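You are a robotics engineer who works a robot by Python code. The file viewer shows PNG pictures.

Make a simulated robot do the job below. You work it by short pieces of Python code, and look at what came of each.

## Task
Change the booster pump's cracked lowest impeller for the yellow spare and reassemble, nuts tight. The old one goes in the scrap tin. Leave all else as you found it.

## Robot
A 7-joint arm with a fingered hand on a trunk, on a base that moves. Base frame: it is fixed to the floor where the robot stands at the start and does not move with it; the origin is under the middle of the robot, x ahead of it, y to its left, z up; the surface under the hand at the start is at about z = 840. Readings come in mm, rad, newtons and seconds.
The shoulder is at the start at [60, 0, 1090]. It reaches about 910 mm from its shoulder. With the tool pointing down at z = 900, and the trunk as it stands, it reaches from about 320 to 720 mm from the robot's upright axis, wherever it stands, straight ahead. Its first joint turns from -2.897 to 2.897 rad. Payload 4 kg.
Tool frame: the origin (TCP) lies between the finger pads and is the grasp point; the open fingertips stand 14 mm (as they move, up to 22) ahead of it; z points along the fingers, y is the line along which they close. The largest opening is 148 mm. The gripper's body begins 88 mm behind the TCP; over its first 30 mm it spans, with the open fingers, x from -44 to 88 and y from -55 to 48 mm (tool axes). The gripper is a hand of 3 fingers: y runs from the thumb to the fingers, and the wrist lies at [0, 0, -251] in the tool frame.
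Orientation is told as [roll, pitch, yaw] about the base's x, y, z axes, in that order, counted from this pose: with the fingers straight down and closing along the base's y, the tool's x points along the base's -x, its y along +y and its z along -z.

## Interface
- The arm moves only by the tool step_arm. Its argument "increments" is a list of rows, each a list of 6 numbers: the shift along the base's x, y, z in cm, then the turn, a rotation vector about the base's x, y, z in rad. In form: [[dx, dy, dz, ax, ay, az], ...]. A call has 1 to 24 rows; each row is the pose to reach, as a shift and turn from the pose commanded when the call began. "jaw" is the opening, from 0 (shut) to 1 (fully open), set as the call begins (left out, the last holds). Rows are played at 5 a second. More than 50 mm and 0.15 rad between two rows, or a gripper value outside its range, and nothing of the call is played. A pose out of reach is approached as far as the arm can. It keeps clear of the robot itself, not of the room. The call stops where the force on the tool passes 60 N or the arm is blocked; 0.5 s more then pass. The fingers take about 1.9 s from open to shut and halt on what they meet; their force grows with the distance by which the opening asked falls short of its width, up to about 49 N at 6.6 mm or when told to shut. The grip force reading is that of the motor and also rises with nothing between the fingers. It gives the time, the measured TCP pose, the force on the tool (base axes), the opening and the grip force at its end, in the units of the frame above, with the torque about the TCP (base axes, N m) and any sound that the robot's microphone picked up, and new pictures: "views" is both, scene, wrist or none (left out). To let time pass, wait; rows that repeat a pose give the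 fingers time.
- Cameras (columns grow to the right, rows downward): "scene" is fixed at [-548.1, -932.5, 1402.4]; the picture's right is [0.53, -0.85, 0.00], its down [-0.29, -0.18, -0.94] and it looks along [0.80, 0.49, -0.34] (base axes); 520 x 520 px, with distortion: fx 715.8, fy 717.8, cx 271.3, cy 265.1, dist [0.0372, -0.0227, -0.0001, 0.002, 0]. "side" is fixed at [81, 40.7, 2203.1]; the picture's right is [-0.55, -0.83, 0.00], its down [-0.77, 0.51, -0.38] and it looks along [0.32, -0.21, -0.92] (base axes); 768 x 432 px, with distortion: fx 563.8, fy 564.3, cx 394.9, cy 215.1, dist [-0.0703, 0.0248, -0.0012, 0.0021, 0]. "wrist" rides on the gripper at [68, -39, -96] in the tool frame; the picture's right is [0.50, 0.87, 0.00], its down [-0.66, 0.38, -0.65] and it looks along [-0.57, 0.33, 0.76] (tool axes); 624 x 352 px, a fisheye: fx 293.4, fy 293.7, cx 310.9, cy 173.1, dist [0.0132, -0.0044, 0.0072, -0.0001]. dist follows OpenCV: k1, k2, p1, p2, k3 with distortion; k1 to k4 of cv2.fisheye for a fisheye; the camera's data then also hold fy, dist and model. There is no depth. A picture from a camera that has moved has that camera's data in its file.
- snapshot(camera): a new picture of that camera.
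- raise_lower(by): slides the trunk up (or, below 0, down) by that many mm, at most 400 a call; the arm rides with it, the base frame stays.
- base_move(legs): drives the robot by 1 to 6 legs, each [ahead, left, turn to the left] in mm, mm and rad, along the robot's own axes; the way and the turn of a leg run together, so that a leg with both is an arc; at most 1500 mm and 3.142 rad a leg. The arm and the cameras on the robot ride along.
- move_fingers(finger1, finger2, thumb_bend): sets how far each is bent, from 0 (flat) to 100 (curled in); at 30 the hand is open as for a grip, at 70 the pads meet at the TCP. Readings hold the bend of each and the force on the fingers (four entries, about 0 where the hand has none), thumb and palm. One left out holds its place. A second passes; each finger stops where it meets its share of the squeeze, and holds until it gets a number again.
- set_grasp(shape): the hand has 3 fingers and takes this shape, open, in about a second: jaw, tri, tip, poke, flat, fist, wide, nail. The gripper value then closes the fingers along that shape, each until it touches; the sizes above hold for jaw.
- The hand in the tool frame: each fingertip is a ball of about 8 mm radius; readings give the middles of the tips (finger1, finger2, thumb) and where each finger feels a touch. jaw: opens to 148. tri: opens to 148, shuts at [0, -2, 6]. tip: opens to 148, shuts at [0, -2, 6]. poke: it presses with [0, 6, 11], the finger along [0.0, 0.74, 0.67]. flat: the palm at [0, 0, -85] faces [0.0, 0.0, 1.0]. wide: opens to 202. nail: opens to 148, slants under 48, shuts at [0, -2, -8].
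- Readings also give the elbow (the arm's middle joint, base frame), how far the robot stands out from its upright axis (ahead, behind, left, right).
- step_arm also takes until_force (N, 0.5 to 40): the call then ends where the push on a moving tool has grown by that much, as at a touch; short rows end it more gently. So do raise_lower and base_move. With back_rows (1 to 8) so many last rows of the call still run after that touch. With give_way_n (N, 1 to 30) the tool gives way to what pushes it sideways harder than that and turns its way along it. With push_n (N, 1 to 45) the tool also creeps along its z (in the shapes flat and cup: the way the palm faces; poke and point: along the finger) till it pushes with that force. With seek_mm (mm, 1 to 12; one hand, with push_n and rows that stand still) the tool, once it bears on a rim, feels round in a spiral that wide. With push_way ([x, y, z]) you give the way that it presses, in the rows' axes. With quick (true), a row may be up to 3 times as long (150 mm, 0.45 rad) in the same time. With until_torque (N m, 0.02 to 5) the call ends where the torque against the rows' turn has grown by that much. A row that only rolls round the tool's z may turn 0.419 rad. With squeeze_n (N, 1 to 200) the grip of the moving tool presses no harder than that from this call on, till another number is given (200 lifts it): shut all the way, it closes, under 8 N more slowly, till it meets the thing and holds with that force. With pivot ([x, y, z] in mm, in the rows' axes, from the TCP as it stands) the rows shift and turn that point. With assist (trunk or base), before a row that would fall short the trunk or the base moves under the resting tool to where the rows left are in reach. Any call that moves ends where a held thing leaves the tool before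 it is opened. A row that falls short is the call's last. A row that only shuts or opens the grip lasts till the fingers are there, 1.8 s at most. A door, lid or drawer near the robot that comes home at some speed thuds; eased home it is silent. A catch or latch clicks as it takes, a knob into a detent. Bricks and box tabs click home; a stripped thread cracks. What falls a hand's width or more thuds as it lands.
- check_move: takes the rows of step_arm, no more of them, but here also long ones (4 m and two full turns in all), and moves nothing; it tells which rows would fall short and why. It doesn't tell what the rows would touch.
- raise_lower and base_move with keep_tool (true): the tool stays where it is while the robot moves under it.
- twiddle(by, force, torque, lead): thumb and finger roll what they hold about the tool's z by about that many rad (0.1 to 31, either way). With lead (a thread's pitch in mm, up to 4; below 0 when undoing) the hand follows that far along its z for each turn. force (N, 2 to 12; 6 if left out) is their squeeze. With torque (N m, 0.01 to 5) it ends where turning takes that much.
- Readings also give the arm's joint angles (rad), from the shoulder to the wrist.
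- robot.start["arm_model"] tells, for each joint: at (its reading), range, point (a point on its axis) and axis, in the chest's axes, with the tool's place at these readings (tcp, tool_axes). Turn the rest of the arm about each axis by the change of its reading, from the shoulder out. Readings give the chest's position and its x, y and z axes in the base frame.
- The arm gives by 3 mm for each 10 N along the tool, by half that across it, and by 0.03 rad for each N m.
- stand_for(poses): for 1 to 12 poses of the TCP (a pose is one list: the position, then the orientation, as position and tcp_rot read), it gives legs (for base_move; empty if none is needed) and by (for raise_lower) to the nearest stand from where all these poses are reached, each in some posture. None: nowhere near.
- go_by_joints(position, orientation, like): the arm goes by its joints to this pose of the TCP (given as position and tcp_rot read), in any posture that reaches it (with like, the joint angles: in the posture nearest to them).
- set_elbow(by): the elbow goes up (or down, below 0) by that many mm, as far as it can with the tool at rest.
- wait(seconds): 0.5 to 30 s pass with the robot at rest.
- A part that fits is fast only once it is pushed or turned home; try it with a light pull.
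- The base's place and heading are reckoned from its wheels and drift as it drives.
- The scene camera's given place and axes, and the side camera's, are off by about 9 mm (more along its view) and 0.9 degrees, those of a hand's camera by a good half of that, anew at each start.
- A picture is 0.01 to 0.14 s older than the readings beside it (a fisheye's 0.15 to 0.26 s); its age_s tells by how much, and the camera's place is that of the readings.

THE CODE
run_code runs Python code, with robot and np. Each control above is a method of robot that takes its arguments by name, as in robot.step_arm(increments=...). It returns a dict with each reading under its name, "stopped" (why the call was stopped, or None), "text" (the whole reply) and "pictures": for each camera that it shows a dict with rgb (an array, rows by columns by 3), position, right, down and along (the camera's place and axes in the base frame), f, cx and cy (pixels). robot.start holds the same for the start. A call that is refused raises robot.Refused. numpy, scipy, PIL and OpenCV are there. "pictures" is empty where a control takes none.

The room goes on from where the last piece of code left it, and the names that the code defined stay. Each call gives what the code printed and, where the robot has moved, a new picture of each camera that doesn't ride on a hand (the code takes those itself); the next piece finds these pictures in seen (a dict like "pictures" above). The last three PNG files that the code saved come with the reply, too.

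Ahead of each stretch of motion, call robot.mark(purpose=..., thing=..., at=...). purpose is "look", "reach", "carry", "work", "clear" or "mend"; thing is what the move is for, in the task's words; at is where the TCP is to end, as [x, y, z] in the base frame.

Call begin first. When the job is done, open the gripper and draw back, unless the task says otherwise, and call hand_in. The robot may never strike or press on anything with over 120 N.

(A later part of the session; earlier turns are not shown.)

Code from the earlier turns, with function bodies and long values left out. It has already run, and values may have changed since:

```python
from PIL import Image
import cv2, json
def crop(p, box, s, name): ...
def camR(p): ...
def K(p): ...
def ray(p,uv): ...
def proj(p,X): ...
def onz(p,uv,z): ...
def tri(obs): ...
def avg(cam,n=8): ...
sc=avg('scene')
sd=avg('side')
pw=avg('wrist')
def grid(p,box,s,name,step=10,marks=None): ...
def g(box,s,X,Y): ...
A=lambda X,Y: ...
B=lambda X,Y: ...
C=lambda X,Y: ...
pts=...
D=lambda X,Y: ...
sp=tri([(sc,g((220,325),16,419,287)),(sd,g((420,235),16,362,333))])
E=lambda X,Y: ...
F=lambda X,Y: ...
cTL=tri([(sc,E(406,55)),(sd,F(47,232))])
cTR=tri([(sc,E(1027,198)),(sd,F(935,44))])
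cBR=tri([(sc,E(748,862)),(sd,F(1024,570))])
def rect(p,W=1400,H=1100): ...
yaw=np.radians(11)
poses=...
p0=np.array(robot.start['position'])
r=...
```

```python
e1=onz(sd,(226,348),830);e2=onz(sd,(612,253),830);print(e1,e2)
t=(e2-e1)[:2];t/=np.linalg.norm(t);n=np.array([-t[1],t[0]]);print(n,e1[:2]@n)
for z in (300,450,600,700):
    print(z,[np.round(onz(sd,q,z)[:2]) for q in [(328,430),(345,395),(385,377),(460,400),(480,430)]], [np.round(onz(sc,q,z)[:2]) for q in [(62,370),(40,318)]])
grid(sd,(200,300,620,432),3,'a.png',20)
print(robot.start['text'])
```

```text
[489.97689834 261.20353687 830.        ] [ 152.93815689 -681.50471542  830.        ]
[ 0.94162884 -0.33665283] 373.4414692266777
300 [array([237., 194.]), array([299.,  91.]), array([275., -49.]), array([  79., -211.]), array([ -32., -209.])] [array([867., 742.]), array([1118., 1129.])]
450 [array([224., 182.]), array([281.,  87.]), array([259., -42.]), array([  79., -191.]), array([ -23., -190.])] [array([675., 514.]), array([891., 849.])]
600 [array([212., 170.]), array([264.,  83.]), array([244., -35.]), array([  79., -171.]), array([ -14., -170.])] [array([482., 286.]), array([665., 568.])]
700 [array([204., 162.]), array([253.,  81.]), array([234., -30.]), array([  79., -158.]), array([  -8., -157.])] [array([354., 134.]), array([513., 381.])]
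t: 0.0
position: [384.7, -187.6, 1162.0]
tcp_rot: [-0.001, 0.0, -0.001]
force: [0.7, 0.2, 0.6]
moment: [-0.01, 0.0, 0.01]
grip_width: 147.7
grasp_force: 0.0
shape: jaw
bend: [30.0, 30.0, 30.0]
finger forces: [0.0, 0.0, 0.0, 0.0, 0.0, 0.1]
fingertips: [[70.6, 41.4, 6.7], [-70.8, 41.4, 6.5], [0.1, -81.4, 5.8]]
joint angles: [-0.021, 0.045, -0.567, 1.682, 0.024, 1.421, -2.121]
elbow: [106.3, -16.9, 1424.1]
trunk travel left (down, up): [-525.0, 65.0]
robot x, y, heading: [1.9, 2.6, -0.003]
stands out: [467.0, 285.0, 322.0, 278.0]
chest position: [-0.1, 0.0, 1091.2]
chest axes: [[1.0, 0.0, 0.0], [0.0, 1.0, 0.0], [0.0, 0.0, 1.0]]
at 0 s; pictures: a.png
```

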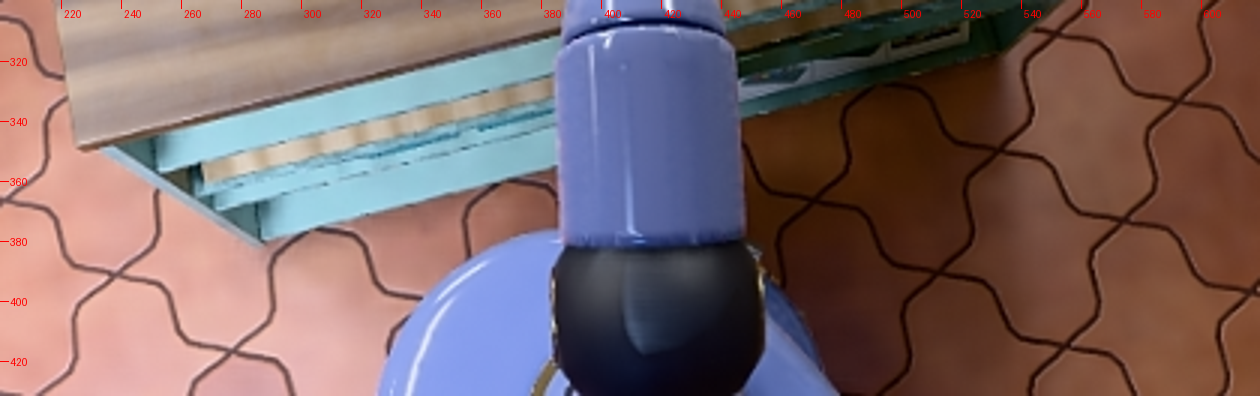

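```python
import PIL.ImageDraw as ID
wo=[(476,2),(485,20),(505,38),(535,53),(565,58),(595,52),(614,38)]
so=[(326,430),(331,412),(345,394),(365,382),(385,377)]; so2=[(452,383),(465,402),(474,425)]
co=[(12,309),(35,314),(55,328),(63,350),(60,375),(45,400),(20,424),(0,438)]
for z in (200,400,600,800,900):
    print(z,'W',np.round(onz(pw,wo,z)[:,:2]).astype(int).tolist())
    print(z,'S',np.round(onz(sd,so+so2,z)[:,:2]).astype(int).tolist())
    print(z,'C',np.round(onz(sc,co,z)[:,:2]).astype(int).tolist())
print('cabinet foot',onz(sd,(287,380),0),onz(sd,(533,318),0))
grid(pw,(400,0,624,130),5,'a.png',20)
grid(sc,(0,250,160,520),4,'b.png',20)
```

```text
200 W [[77, 342], [104, 422], [94, 549], [31, 727], [-82, 895], [-252, 1037], [-403, 1088]]
200 S [[249, 208], [289, 163], [313, 92], [309, 13], [285, -54], [140, -234], [64, -234], [-14, -215]]
200 C [[1272, 1492], [1287, 1366], [1232, 1187], [1110, 1011], [966, 871], [821, 784], [681, 737], [598, 726]]
400 W [[122, 235], [144, 299], [136, 403], [85, 547], [-7, 683], [-145, 798], [-267, 839]]
400 S [[232, 191], [268, 151], [290, 87], [286, 16], [264, -44], [134, -207], [65, -207], [-4, -190]]
400 C [[969, 1089], [982, 984], [936, 835], [834, 687], [714, 571], [593, 498], [477, 459], [408, 450]]
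600 W [[167, 127], [184, 176], [178, 256], [139, 367], [69, 471], [-37, 559], [-131, 591]]
600 S [[215, 174], [247, 139], [267, 82], [263, 19], [244, -35], [128, -179], [67, -179], [5, -164]]
600 C [[667, 685], [676, 602], [640, 482], [558, 364], [462, 271], [365, 213], [272, 182], [217, 174]]
800 W [[213, 20], [224, 54], [220, 109], [193, 186], [144, 259], [70, 320], [5, 342]]
800 S [[198, 158], [227, 127], [243, 77], [241, 21], [224, -25], [122, -152], [69, -152], [15, -139]]
800 C [[364, 282], [371, 219], [344, 130], [282, 41], [211, -29], [138, -73], [68, -96], [26, -101]]
900 W [[235, -34], [244, -7], [241, 36], [220, 96], [181, 153], [124, 201], [73, 218]]
900 S [[190, 149], [216, 120], [232, 74], [229, 23], [214, -21], [119, -138], [70, -138], [19, -126]]
900 C [[212, 80], [219, 28], [196, -47], [145, -121], [85, -179], [24, -215], [-35, -235], [-69, -239]]
cabinet foot [501.13931428 254.74808308   0.        ] [ 168.95923277 -673.59435768    0.        ]
at 0 s; pictures: a.png, b.png
```

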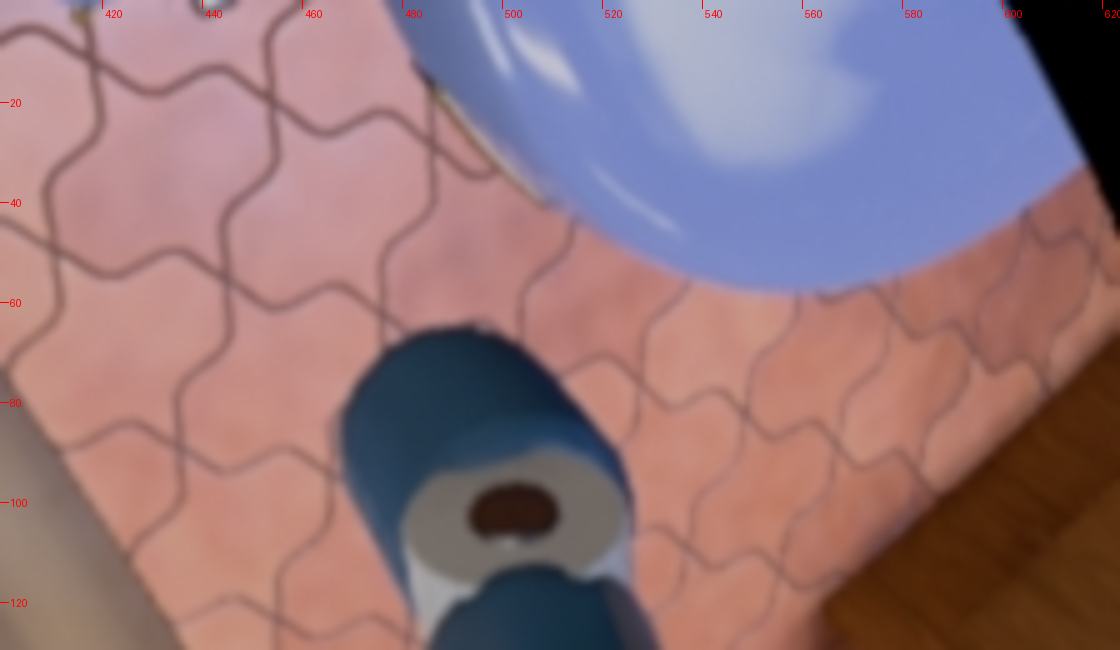

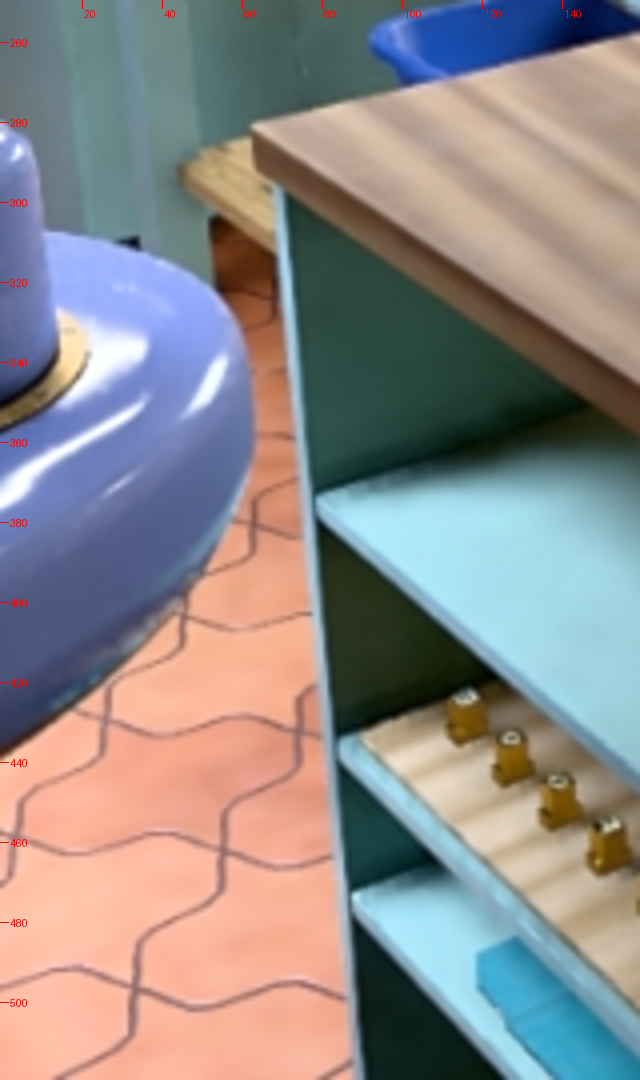

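```python
for z in (0,100,200): print(z,np.round(onz(pw,[(416,3),(442,1),(400,0),(380,0),(360,0)],z)[:,:2]))
grid(pw,(330,0,480,60),7,'a.png',10)
```

```text
0 [[220. 228.]
 [138. 317.]
 [252. 163.]
 [302.  93.]
 [349.  24.]]
100 [[227. 192.]
 [152. 274.]
 [257. 132.]
 [303.  68.]
 [346.   4.]]
200 [[235. 156.]
 [166. 231.]
 [262. 101.]
 [304.  42.]
 [344. -16.]]
at 0 s; pictures: a.png
```

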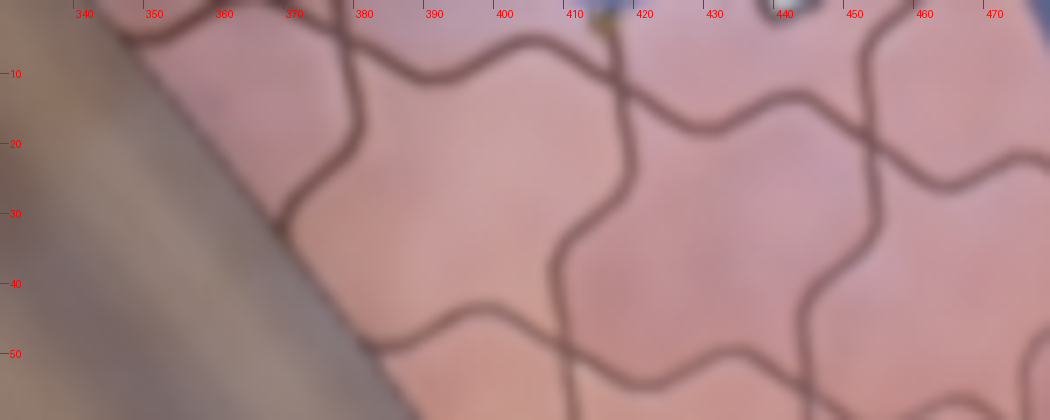

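```python
from scipy.spatial.transform import Rotation as Rot
S={'r':robot.start}
LOG=[]
def upd(r,show=True):
    if 'position' in r: S['r']=r
    if show:
        print('t',r.get('t'),'pos',r.get('position'),'rot',r.get('tcp_rot'),'F',r.get('force'),'M',r.get('moment'),'w',r.get('grip_width'),'gf',r.get('grasp_force'),'stop',r.get('stopped'))
    return r
def pos(): return np.array(S['r']['position'],float)
R0=np.diag([-1.,1,-1])
def Rtool(rot): return Rot.from_euler('xyz',rot).as_matrix()@R0
def tips(r=None):
    r=r or S['r']; return np.array(r['position'])+np.array(r['fingertips'])@Rtool(r['tcp_rot']).T
PICS={}
def shot(name,cams=('wrist',),n=4):
    out={}
    for c in cams:
        p=avg(c,n); p['tcp']=pos(); p['rot']=np.array(S['r']['tcp_rot']); p['tips']=np.array(S['r']['fingertips']); PICS[name+'_'+c]=p; out[c]=p
    return out[cams[0]] if len(cams)==1 else [out[c] for c in cams]
shot('s0',('wrist','scene','side'))
robot.mark(purpose='reach',thing='booster pump nuts',at=[445,-203,1162])
r=upd(robot.base_move(legs=[[60,-15,0]]))
print(r['text'])
w,a,b=shot('s1',('wrist','scene','side'))
crop(w,(0,0,624,352),2,'a.png')
```

```text
t 1.3 pos [446.8, -202.6, 1161.3] rot [-0.001, 0.0, -0.001] F [-0.5, 0.4, 1.3] M [0.05, 0.01, 0.0] w 147.7 gf 0.1 stop None
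t: 1.3
position: [446.8, -202.6, 1161.3]
tcp_rot: [-0.001, 0.0, -0.001]
force: [-0.5, 0.4, 1.3]
moment: [0.05, 0.01, 0.0]
grip_width: 147.7
grasp_force: 0.1
shape: jaw
bend: [30.0, 30.0, 30.0]
finger forces: [0.0, 0.1, 0.0, 0.0, 0.0, 0.1]
fingertips: [[70.6, 41.4, 6.7], [-70.8, 41.4, 6.5], [0.1, -81.4, 5.8]]
joint angles: [-0.021, 0.045, -0.567, 1.682, 0.024, 1.421, -2.121]
elbow: [169.7, -34.4, 1427.6]
trunk travel left (down, up): [-525.0, 65.0]
robot x, y, heading: [66.5, -14.7, 0.003]
stands out: [468.0, 326.0, 321.0, 279.0]
chest position: [60.3, -14.8, 1090.3]
chest axes: [[1.0, -0.0003, -0.0005], [0.0003, 1.0, 0.0001], [0.0005, -0.0001, 1.0]]
at 1 s; pictures: scene, side, a.png
```

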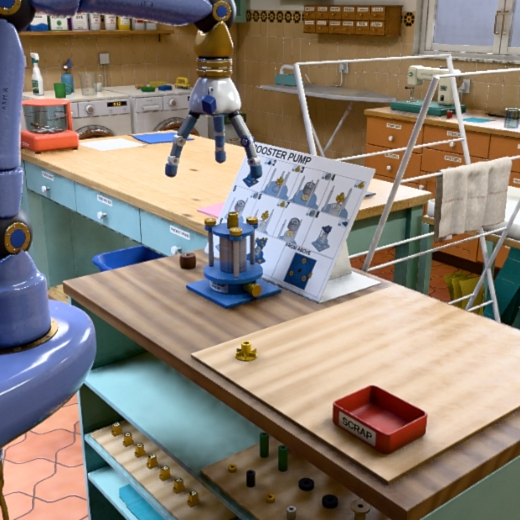

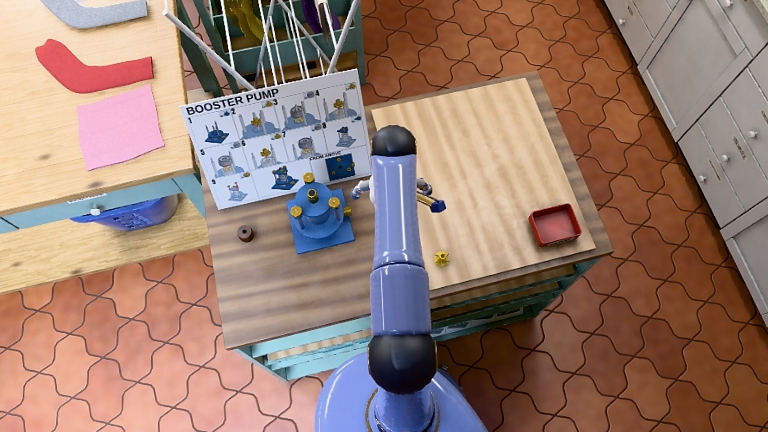

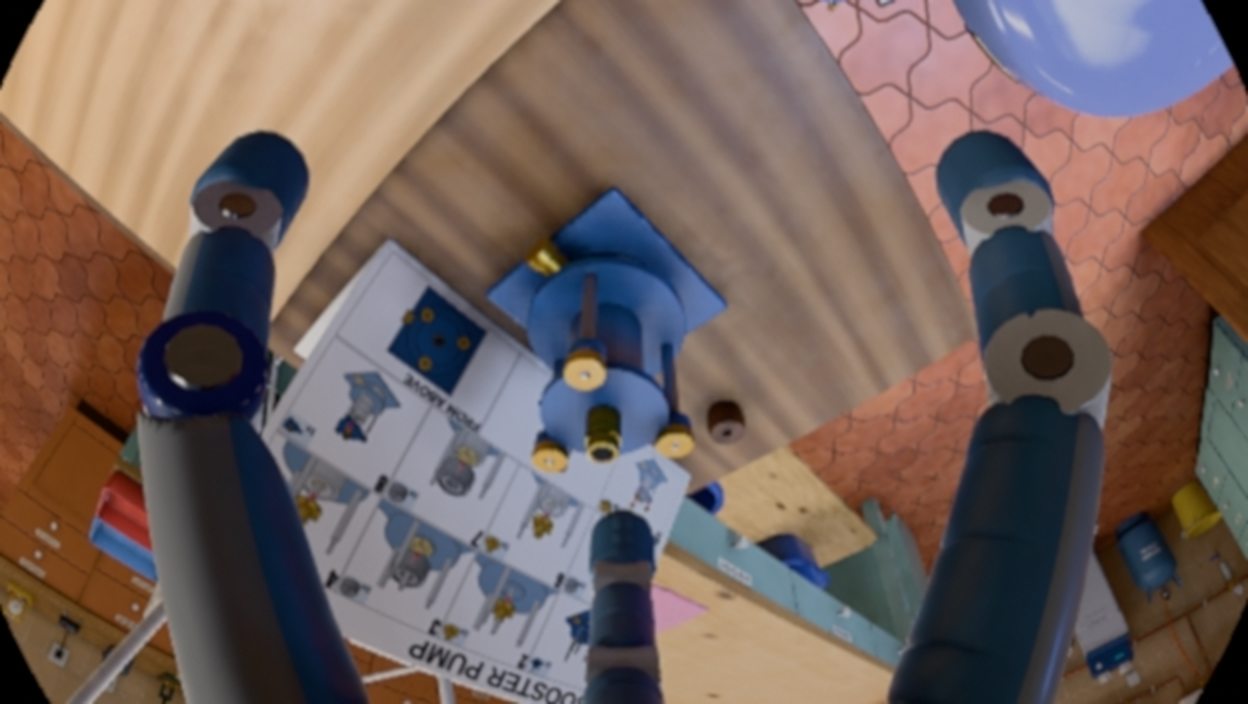

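```python
def mkrows(wps,yaw=None,vmax=38.,rad=25.,nmin=1,tilt=(0,0),yawspan=(0,1),ease=True):
    """smooth path from the measured pose through waypoints; returns rows"""
    P=[pos()]+[np.array(w,float) for w in wps]
    pl=[P[0]]
    for i in range(1,len(P)-1):
        a,b,c=P[i-1],P[i],P[i+1]
        la,lc=np.linalg.norm(a-b),np.linalg.norm(c-b)
        ri=rad[i-1] if np.ndim(rad) else rad
        q0=b+(a-b)/max(la,1e-6)*min(ri,la*(.5 if i>1 else .95)); q1=b+(c-b)/max(lc,1e-6)*min(ri,lc*(.5 if i<len(P)-2 else .95))
        for t in np.linspace(0,1,9): pl.append((1-t)**2*q0+2*t*(1-t)*b+t*t*q1)
    pl.append(P[-1]); pl=np.array(pl)
    s=np.r_[0,np.cumsum(np.linalg.norm(np.diff(pl,axis=0),axis=1))]; L=s[-1]
    rot0=np.array(S['r']['tcp_rot'],float)
    y1=rot0[2] if yaw is None else yaw
    rv=(Rot.from_euler('xyz',[tilt[0],tilt[1],y1])*Rot.from_euler('xyz',rot0).inv()).as_rotvec()
    for n in range(max(nmin,1),25):
        t=np.arange(1,n+1)/n
        if ease and n>2:
            v=np.minimum(1,np.minimum(np.arange(1,n+1),np.arange(n,0,-1))/2.5); u=np.cumsum(v)/v.sum()
        else: u=t
        w=np.clip((u-yawspan[0])/(yawspan[1]-yawspan[0]),0,1)
        if np.max(np.diff(np.r_[0,u]))*L<=vmax and np.max(np.diff(np.r_[0,w]))*np.linalg.norm(rv)<=0.14: break
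    X=np.c_[[np.interp(u*L,s,pl[:,k]) for k in range(3)]].T
    return [[*map(float,(x-P[0])/10),*map(float,rv*wi)] for x,wi in zip(X,w)]
def go(wps,yaw=None,vmax=38.,rad=25.,nmin=1,yawspan=(0,1),ease=True,tilt=(0,0),hold=0,show=True,**kw):
    rows=mkrows(wps,yaw,vmax,rad,nmin,tilt,yawspan,ease); rows+= [rows[-1]]*hold
    return upd(robot.step_arm(increments=rows,**kw),show)
robot.mark(purpose='reach',thing='near nut of the booster pump',at=[609,-135,990])
r=upd(robot.set_grasp(shape='tip')); print(r['fingertips'],r['bend'])
r=go([[555,-157,1095]],yaw=-0.45,jaw=0.55); print(r['fingertips'],r['bend'])
w,a,b=shot('s2',('wrist','scene','side'))
crop(w,(0,0,624,352),2,'a.png')
```

```text
t 2.2 pos [446.0, -202.1, 1162.0] rot [-0.001, 0.0, -0.001] F [0.5, -0.5, 0.5] M [0.0, 0.03, -0.01] w 147.7 gf 0.0 stop None
[[70.6, 41.4, 6.7], [-70.8, 41.4, 6.5], [0.1, -81.4, 5.8]] [30.0, 30.0, 30.0]
t 3.9 pos [554.7, -158.8, 1094.9] rot [-0.001, 0.007, -0.449] F [-0.4, 0.1, 0.1] M [0.02, -0.02, 0.02] w 70.2 gf 0.1 stop None
[[33.8, 19.1, 4.6], [-32.3, 18.8, 4.7], [0.4, -45.9, 6.3]] [54.0, 54.0, 49.0]
at 4 s; pictures: scene, side, a.png
```

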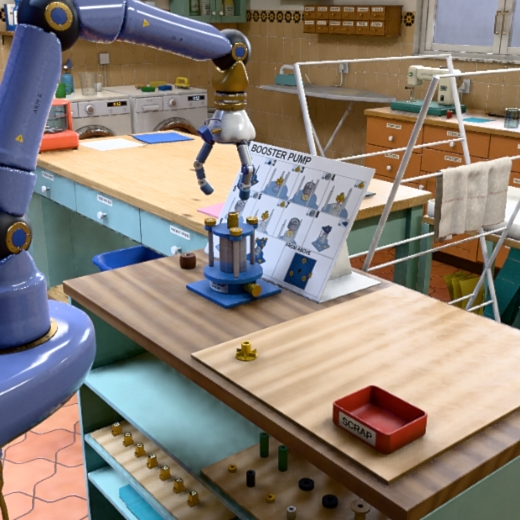

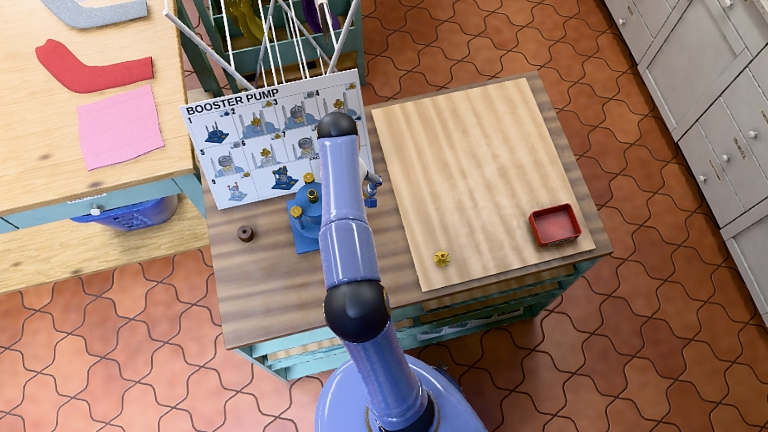

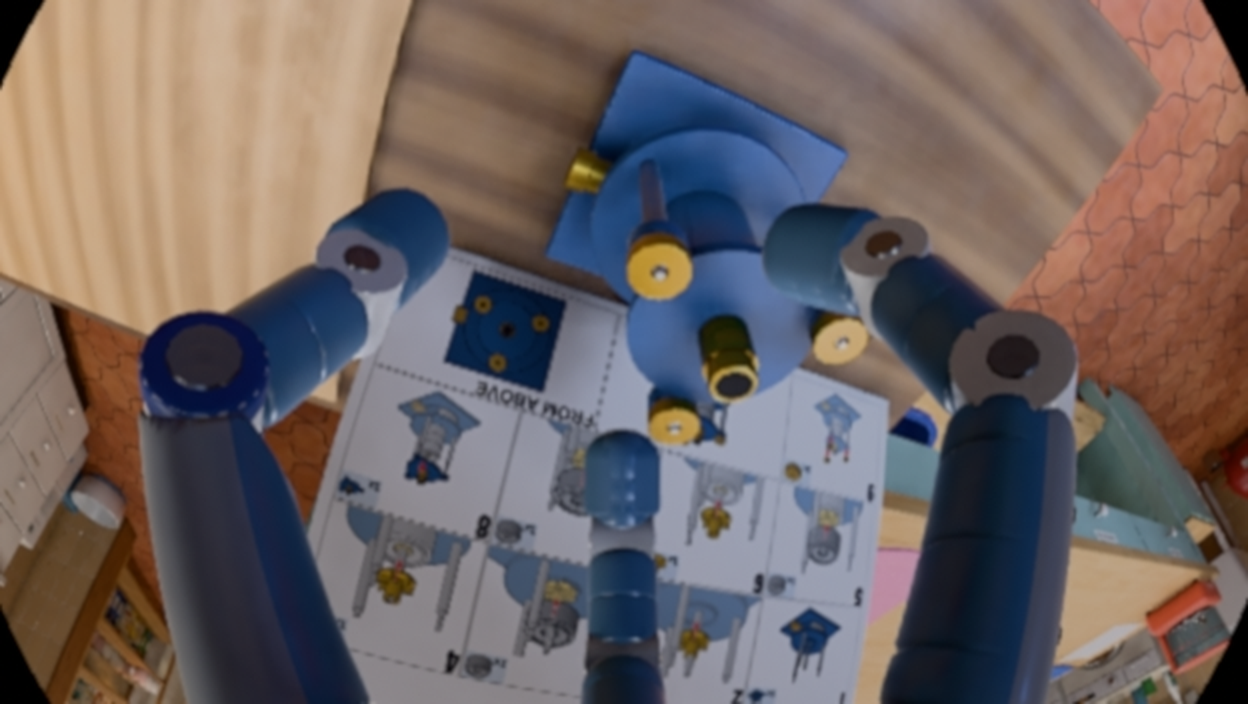

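```python
grid(PICS['s2_wrist'],(265,15,445,235),5,'a.png',10)
grid(PICS['s1_wrist'],(235,85,385,245),7,'b.png',10)
```

```text
at 4 s; pictures: a.png, b.png
```

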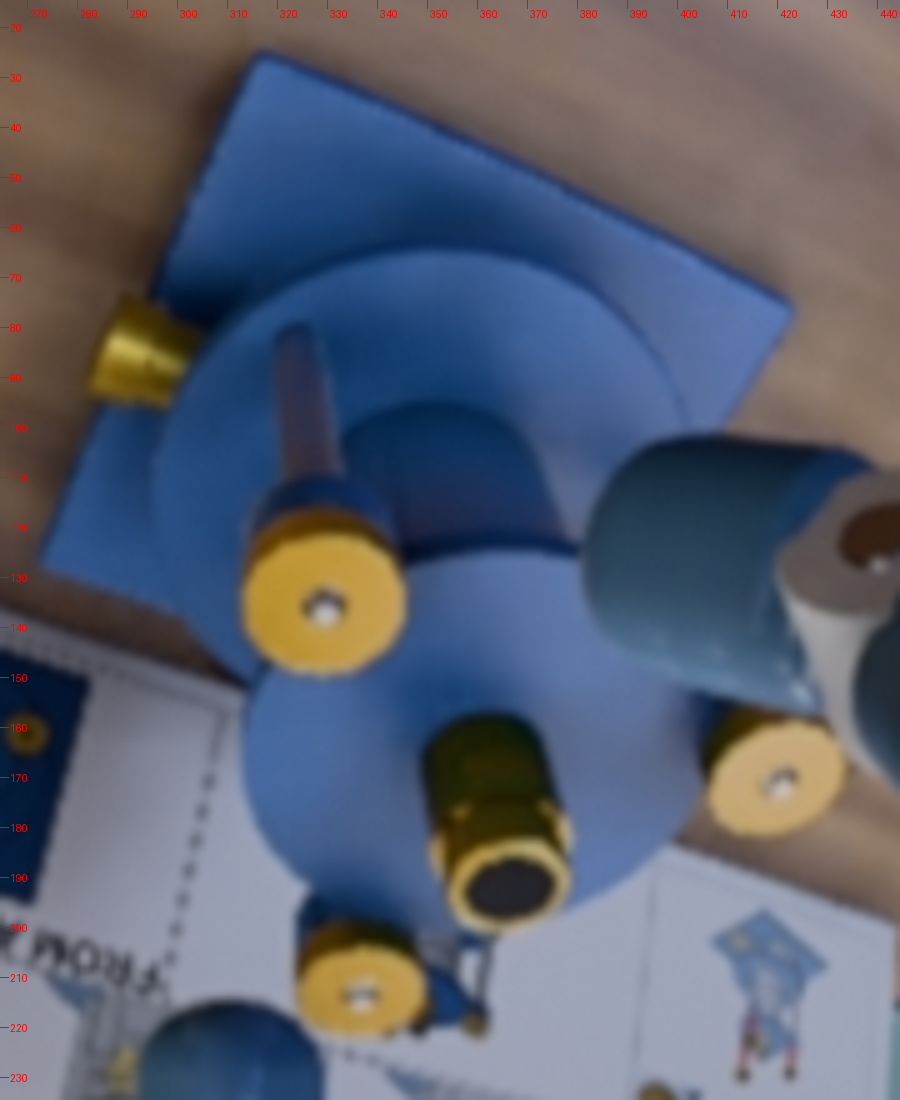

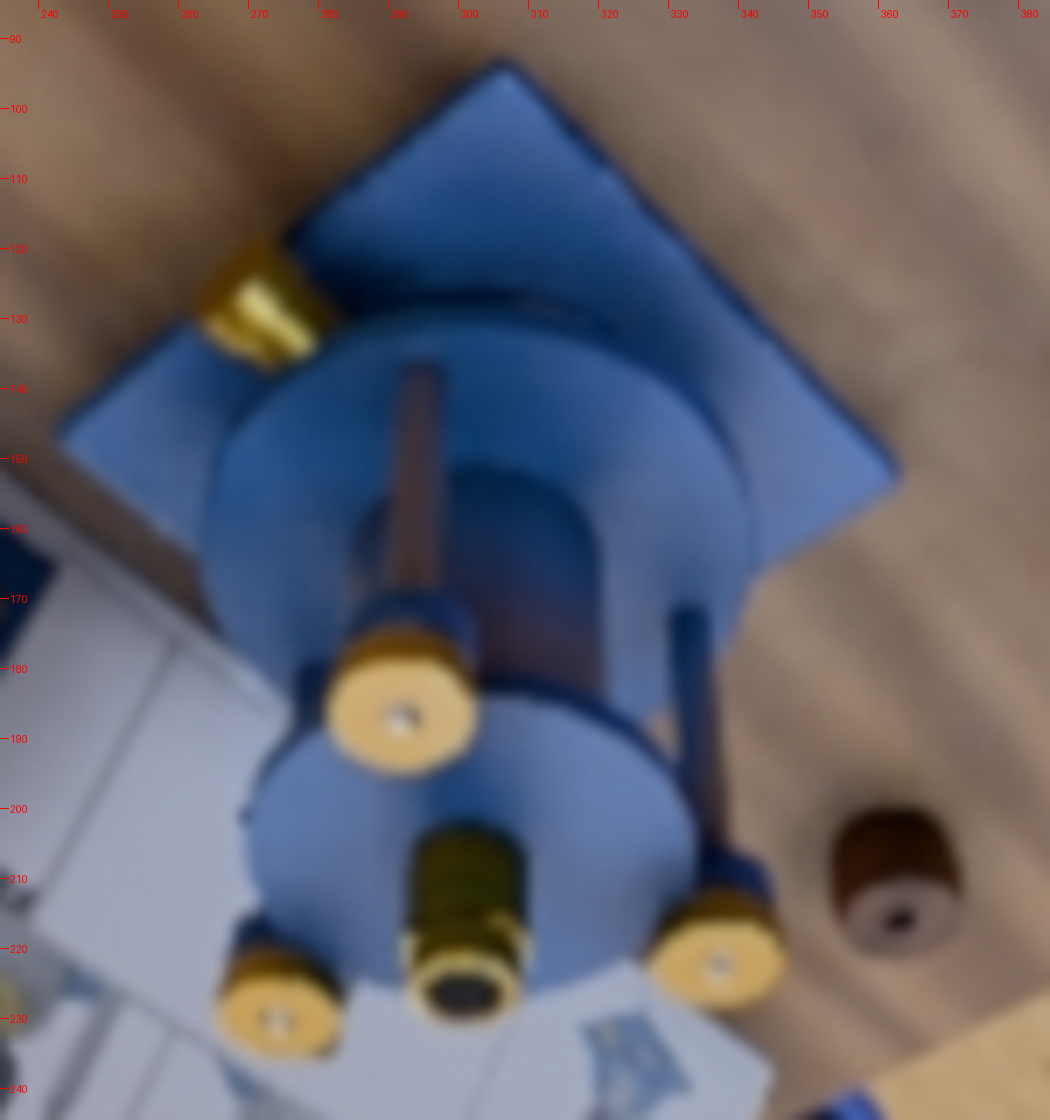

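```python
from scipy.optimize import least_squares
OBS=[]
def ob(pic,name,uv,sig=0.6): OBS.append((pic,name,np.array(uv,float),sig))
for k,(a,b,c) in pts.items():
    s=1.0 if k[0] in 'cr' else .5
    ob('s0_scene',k,a,s);ob('s0_side',k,b,s);ob('s0_wrist',k,c,s*1.5)
G2=lambda X,Y:g((265,15),5,X,Y);G1=lambda X,Y:g((235,85),7,X,Y)
for k,q in {'nutF':(324,603),'nutL':(777,778),'nutB':(362,991),'port':(510,887),'c1':(795,312),'c2':(263,57),'c3':(40,567)}.items(): ob('s2_wrist',k,G2(*q),1. if k[0]=='c' else .5)
for k,q in {'nutF':(403,715),'nutL':(718,963),'nutB':(279,1018),'port':(463,992),'c1':(901,478),'c2':(507,68),'c3':(58,441),'brown':(900,918)}.items(): ob('s1_wrist',k,G1(*q),1. if k[0]=='c' else .5)
ob('s0_scene','spare',g((220,325),16,419,287));ob('s0_side','spare',g((420,235),16,362,333))
CAL={'wrist':np.zeros(6),'scene':np.zeros(6),'side':np.zeros(6)}
def cal(p,d):
    q=dict(p);R=camR(p);q['position']=np.array(p['position'])+R.T@d[:3]
    R2=Rot.from_rotvec(d[3:]).as_matrix()@R;q['right'],q['down'],q['along']=R2;return q
def P_(key): return cal(PICS[key],CAL[key.split('_')[-1]])
FIX={}
PT={}
def bundle(extra=None,verbose=True):
    names=sorted({o[1] for o in OBS}-set(FIX))
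    wk=sorted({o[0] for o in OBS if o[0].endswith('wrist')})
    X0=[PT[n] if n in PT else tri([(P_(o[0]),o[2]) for o in OBS if o[1]==n])[0] for n in names]
    x0=np.r_[CAL['wrist'],CAL['scene'],CAL['side'],np.ravel(X0),np.zeros(6*len(wk))]
    def unpack(x):
        c={'wrist':x[:6],'scene':x[6:12],'side':x[12:18]}
        P=dict(zip(names,x[18:18+3*len(names)].reshape(-1,3)));P.update(FIX)
        e=dict(zip(wk,x[18+3*len(names):].reshape(-1,6)));return c,P,e
    def f(x):
        c,P,e=unpack(x);res=[]
        cams={}
        for pic,n,uv,s in OBS:
            if pic not in cams: cams[pic]=cal(PICS[pic],c[pic.split('_')[-1]]+e.get(pic,0))
            res+=list((proj(cams[pic],P[n])-uv)/s)
        res+=list(c['wrist']/np.r_[[3.5]*3,[.006]*3])+list(c['scene']/np.r_[6,6,10,[.011]*3])+list(c['side']/np.r_[6,6,10,[.011]*3])
        for k in wk: res+=list(e[k]/(np.r_[[2.]*3,[.003]*3] if k.startswith('s0') else np.r_[[.4]*3,[.0015]*3]))
        if extra: res+=extra(c,P)
        return np.array(res)
    r=least_squares(f,x0,x_scale='jac')
    c,P,e=unpack(r.x);CAL.update(c);PT.update(P)
    cov=np.linalg.inv(r.jac.T@r.jac);sdv=np.sqrt(np.diag(cov))
    if verbose:
        print('chi2',2*r.cost,len(r.fun)-len(x0))
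        for i,k in enumerate(c):print(k,np.round(c[k][:3],1),np.round(np.degrees(c[k][3:]),2),'sd',np.round(sdv[6*i:6*i+3],1))
        for i,n in enumerate(names):print(n,np.round(P[n],1),np.round(sdv[18+3*i:21+3*i],1))
        for i,o in enumerate(OBS):
            if np.abs(r.fun[2*i:2*i+2]).max()>2.2: print('  out',o[0],o[1],np.round(r.fun[2*i:2*i+2]*o[3],1))
bundle()
def tipsof(p): return p['tcp']+p['tips']@Rtool(p['rot']).T
p=P_('s2_wrist');grid(p,(140,70,480,300),3.5,'a.png',20,marks=proj(p,tipsof(p)))
p=P_('s1_scene');grid(p,(150,130,280,200),9,'b.png',10,marks=proj(p,tipsof(p)))
```

```text
chi2 15.288356640035602 61
wrist [ 0.8 -1.6 -1. ] [ 0.1  -0.2  -0.13] sd [2.5 2.7 2.9]
scene [-2.6 -3.9 -6.1] [-0.42 -0.15  0.34] sd [5.  5.4 8.6]
side [-0.2  1.7  8.4] [-0.15 -0.18  0.34] sd [5.4 5.2 8.5]
brown [708.4  72.9 876.3] [3.7 3.7 5.4]
c1 [593.8 -10.2 853.5] [3.1 3.4 5.4]
c2 [ 546.6 -149.8  852.1] [2.6 2.7 5. ]
c3 [ 686.8 -197.5  853.6] [3.3 2.7 5.4]
nutB [ 688.1 -121.3 1000.2] [3.1 2.7 4.5]
nutF [ 599.5 -139.1  999.9] [2.4 2.6 4.3]
nutL [ 628.7  -53.7 1000. ] [2.8 3.  4.4]
port [ 639.7 -104.5 1019.5] [2.8 2.8 4.3]
rodF [ 596.9 -140.   897.8] [3.5 3.1 5.2]
rodL [626.8 -53.9 896.9] [3.8 3.5 5.4]
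spare [ 383.5 -306.7  875.2] [3.1 2.9 4.5]
at 4 s; pictures: a.png, b.png
```

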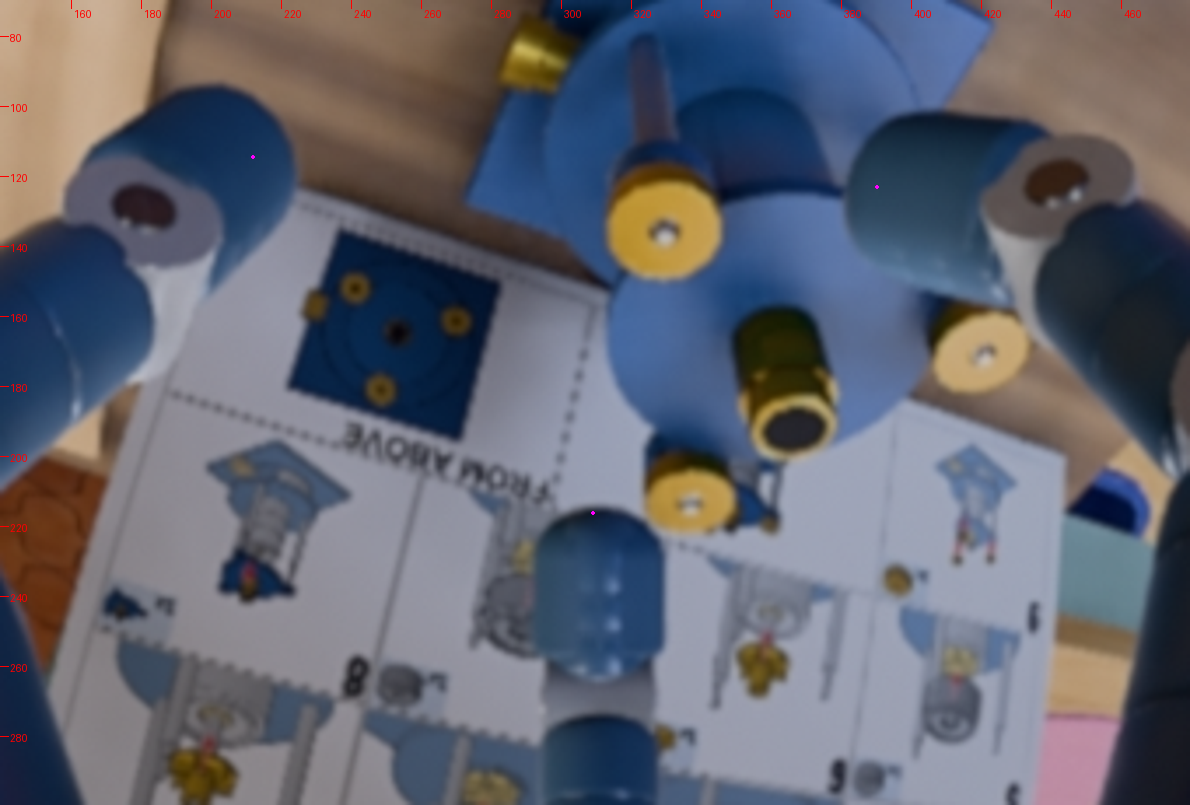

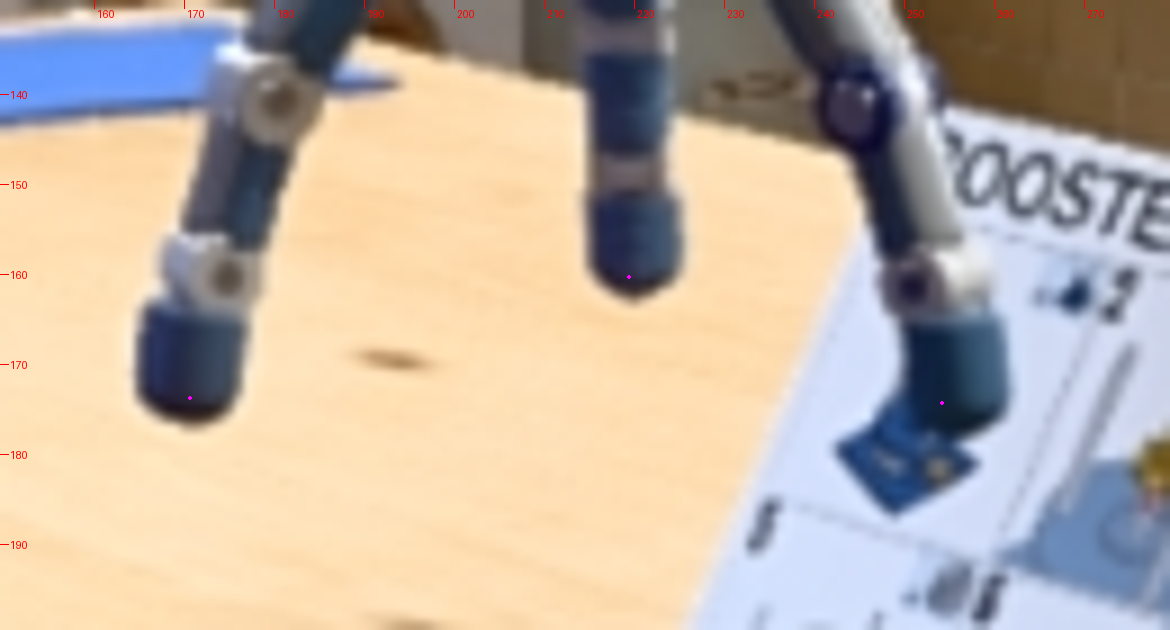

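```python
r=go([[599.5,-139,1055],[599.5,-139,1042]],yaw=-0.855,jaw=0.38,rad=12); print(r['fingertips'],r['bend'])
w,a,b=shot('s3',('wrist','scene','side'))
p=P_('s3_wrist');grid(p,(150,20,480,300),3.6,'a.png',20,marks=np.r_[proj(p,tipsof(p)),proj(p,[PT[k] for k in PT])])
p=P_('s3_scene');grid(p,(180,150,290,260),9,'b.png',10,marks=proj(p,tipsof(p)))
```

```text
t 5.2 pos [600.4, -136.6, 1040.1] rot [-0.001, -0.008, -0.86] F [-0.2, 0.2, 0.5] M [-0.01, 0.01, -0.04] w 55.8 gf 0.1 stop None
[[30.2, 17.2, 5.7], [-31.3, 17.8, 5.8], [-0.2, -35.4, 6.1]] [55.0, 55.0, 55.0]
at 5 s; pictures: scene, side, a.png, b.png
```

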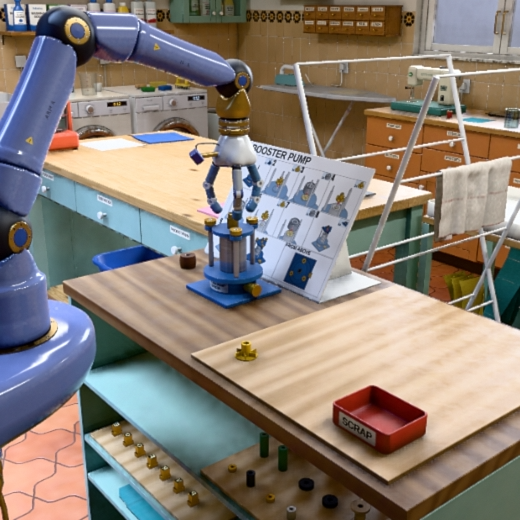

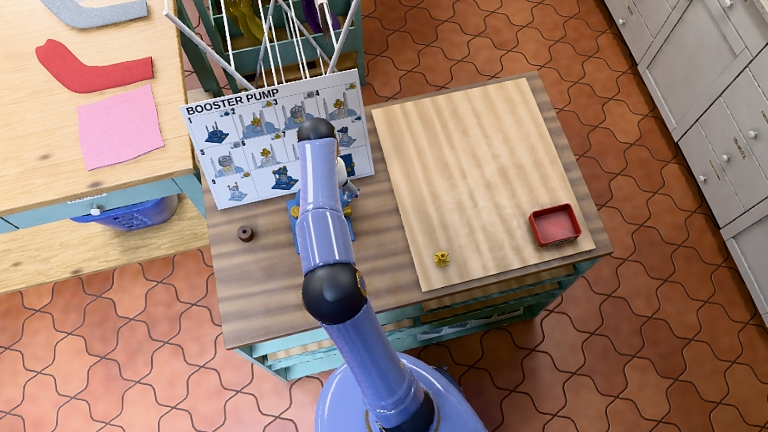

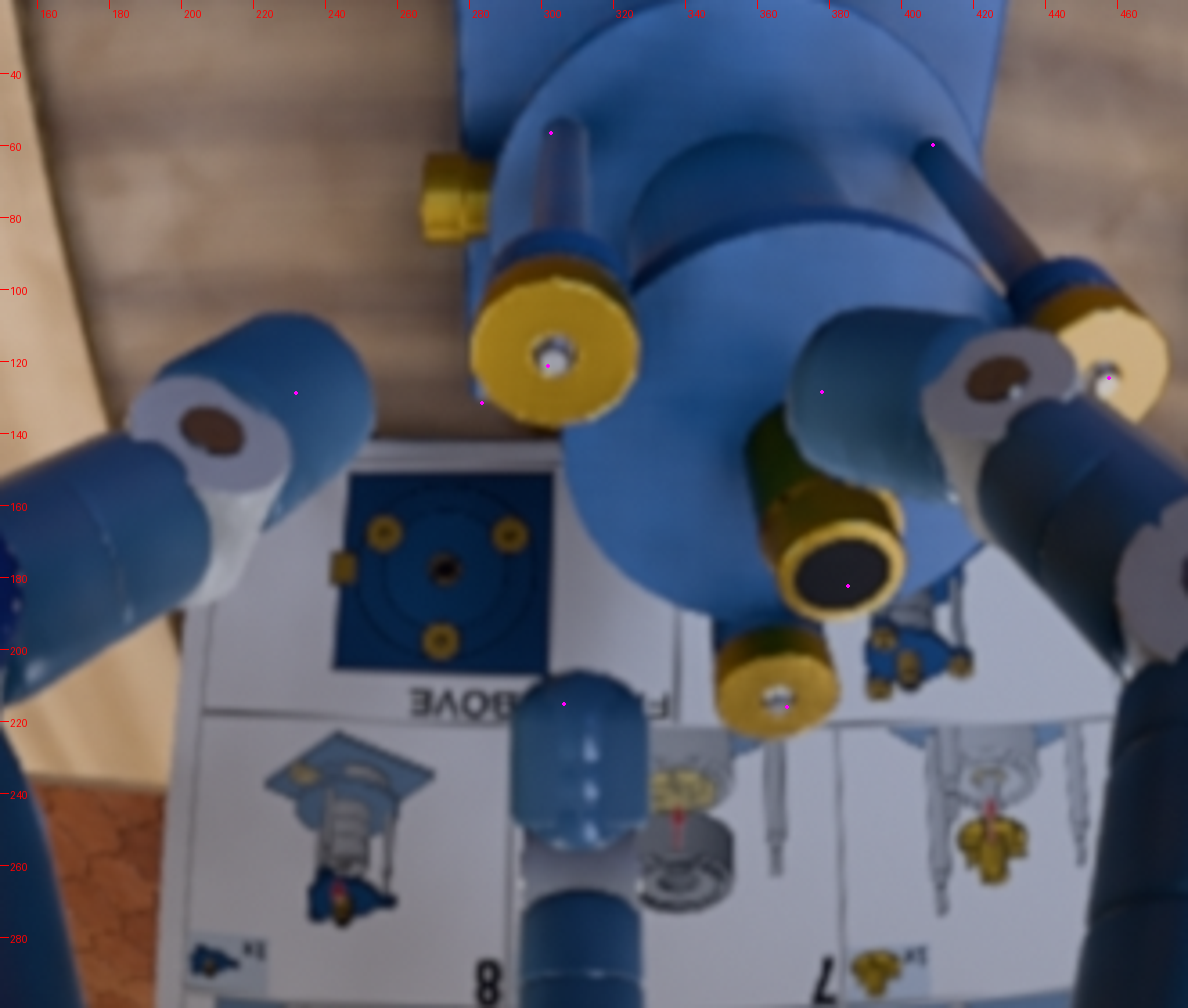

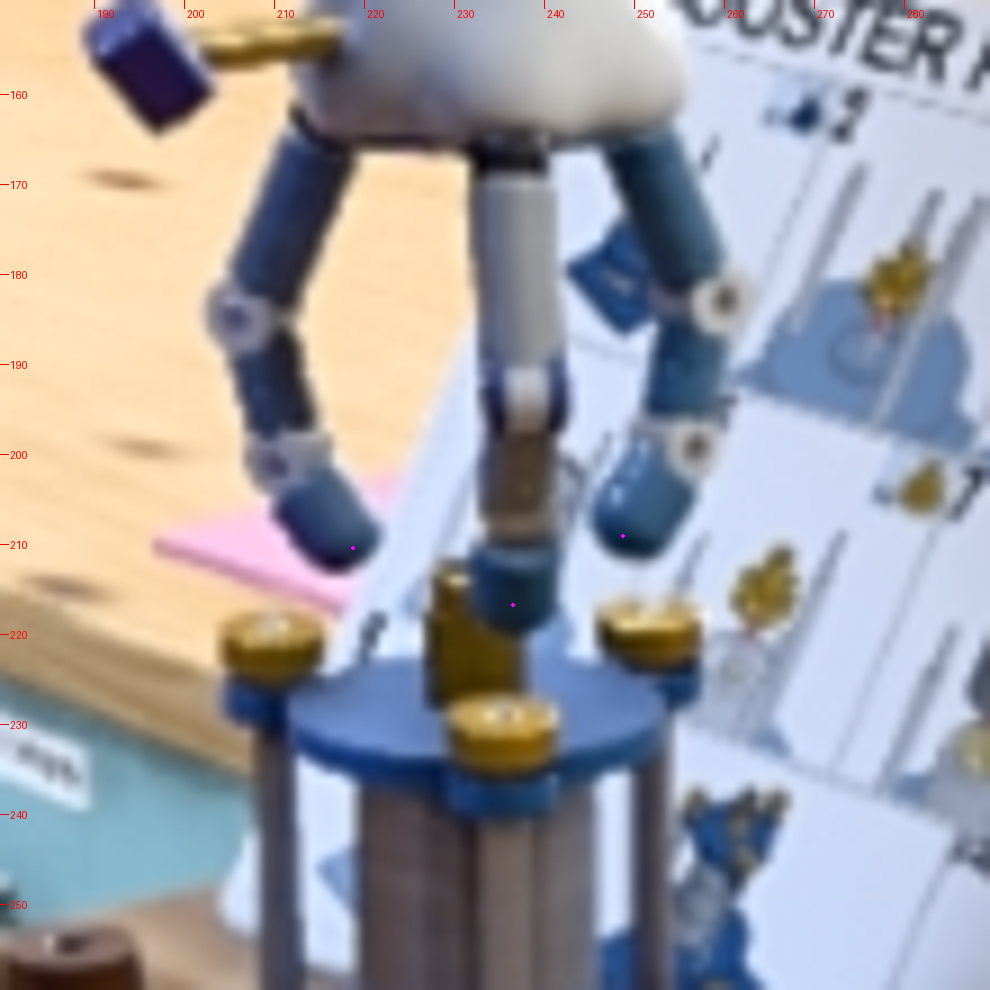

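```python
p0=PICS['s0_wrist'];Rt0=Rtool(p0['rot'])
MT=Rt0.T@(p0['position']-p0['tcp']); MR=camR(p0)@Rt0   # camera rows in tool axes
print(MT,MR)
def toolpose(p):
    Rt=camR(p).T@MR
    return np.array(p['position'])-Rt@MT, Rot.from_matrix(Rt@R0).as_euler('xyz')
for k in ('s1','s2','s3'): print(k,*[np.round(x,3) for x in toolpose(PICS[k+'_wrist'])],PICS[k+'_wrist']['tcp'])
def settle(show=False):
    p=robot.snapshot(camera='wrist')['pictures']['wrist'];t,ro=toolpose(p)
    S['r']=dict(S['r']);S['r']['position']=list(t);S['r']['tcp_rot']=list(ro)
    if show: print('settled',np.round(t,1),np.round(ro,4))
    return p
settle(True)
print(robot.snapshot(camera='wrist')['text'])
grid(PICS['s3_wrist'],(270,70,490,235),5.5,'a.png',10)
```

```text
[ 68.56076571 -39.36466074 -96.06068338] [[ 0.50059903  0.86567873 -0.00097241]
 [-0.65462346  0.37781587 -0.65476965]
 [-0.56645277  0.32841361  0.75582787]]
s1 [ 447.726 -202.76  1161.323] [-0.002  0.001 -0.   ] [ 446.8 -202.6 1161.3]
s2 [ 555.501 -159.13  1095.188] [-0.002  0.006 -0.45 ] [ 554.7 -158.8 1094.9]
s3 [ 600.307 -135.827 1039.954] [-0.001 -0.005 -0.861] [ 600.4 -136.6 1040.1]
settled [ 600.3 -135.8 1040. ] [-7.000e-04 -5.000e-03 -8.606e-01]
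taken
at 5 s; pictures: a.png
```

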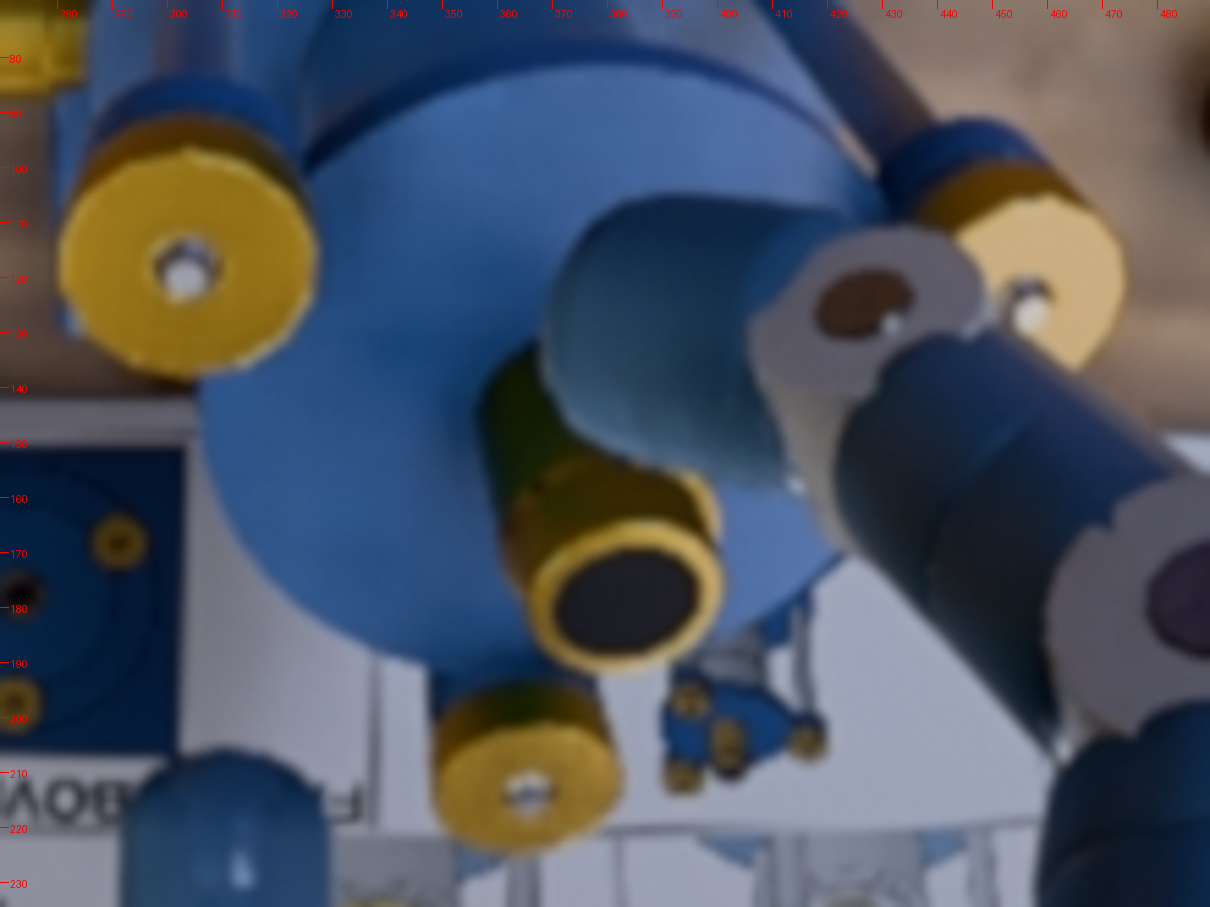

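```python
G3=lambda X,Y:g((270,70),5.5,X,Y)
for k,q in {'nutF':(188,265),'nutL':(1028,298),'nutB':(528,790),'port':(626,599)}.items(): ob('s3_wrist',k,G3(*q),.5)
ob('s3_wrist','c3',G3(70,335),1.5)
for k in PICS:
    if k.endswith('wrist'): PICS[k]['tcp'],PICS[k]['rot']=toolpose(PICS[k])
bundle()
p=P_('s3_wrist');print(proj(p,tipsof(p)))
def circ(c,r,n=24): 
    a=np.linspace(0,2*np.pi,n,endpoint=False);return np.array(c)+np.c_[r*np.cos(a),r*np.sin(a),0*a]
def model():
    c=np.mean([PT[k] for k in ('nutF','nutL','nutB')],0);M=[]
    for k in ('nutF','nutL','nutB'):
        M+=[circ(PT[k],12),circ(PT[k]-[0,0,8],12)]
    M+=[circ(c-[0,0,10],42,48),circ(PT['port'],10)]
    return np.vstack(M)
grid(p,(270,70,490,235),5.5,'a.png',10,marks=proj(p,model()))
p=P_('s3_scene');grid(p,(190,200,280,290),12,'b.png',10,marks=proj(p,model()))
```

```text
chi2 36.72355468614448 71
wrist [ 2.8 -2.3 -1.8] [-0.02 -0.23 -0.05] sd [1.9 2.5 2.7]
scene [-2.7 -1.9 -9.7] [-0.39 -0.08  0.31] sd [5.  5.4 8.4]
side [-1.8  1.6  6.3] [-0.04 -0.19  0.35] sd [5.3 5.2 8.2]
brown [707.9  76.  873. ] [2.8 2.8 4.8]
c1 [592.6  -7.4 850.2] [2.4 2.6 5. ]
c2 [ 545.2 -148.   849. ] [1.9 2.  4.6]
c3 [ 686.2 -196.   850.6] [2.3 1.9 4.7]
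nutB [ 687.  -119.6  998.2] [1.9 1.8 3.9]
nutF [ 600.3 -136.2  995.5] [1.4 1.7 3.8]
nutL [629.4 -50.6 997.1] [1.9 2.1 4.1]
port [ 639.1 -102.3 1017.1] [1.7 1.8 3.9]
rodF [ 596.4 -137.8  894.5] [3.  2.4 4.7]
rodL [626.4 -51.3 893.5] [3.1 2.7 4.9]
spare [ 382.5 -305.1  871.8] [2.8 2.4 4. ]
[[374.44070161 130.10765624]
 [303.37207169 215.91412406]
 [228.9927213  130.12847377]]
at 5 s; pictures: a.png, b.png
```

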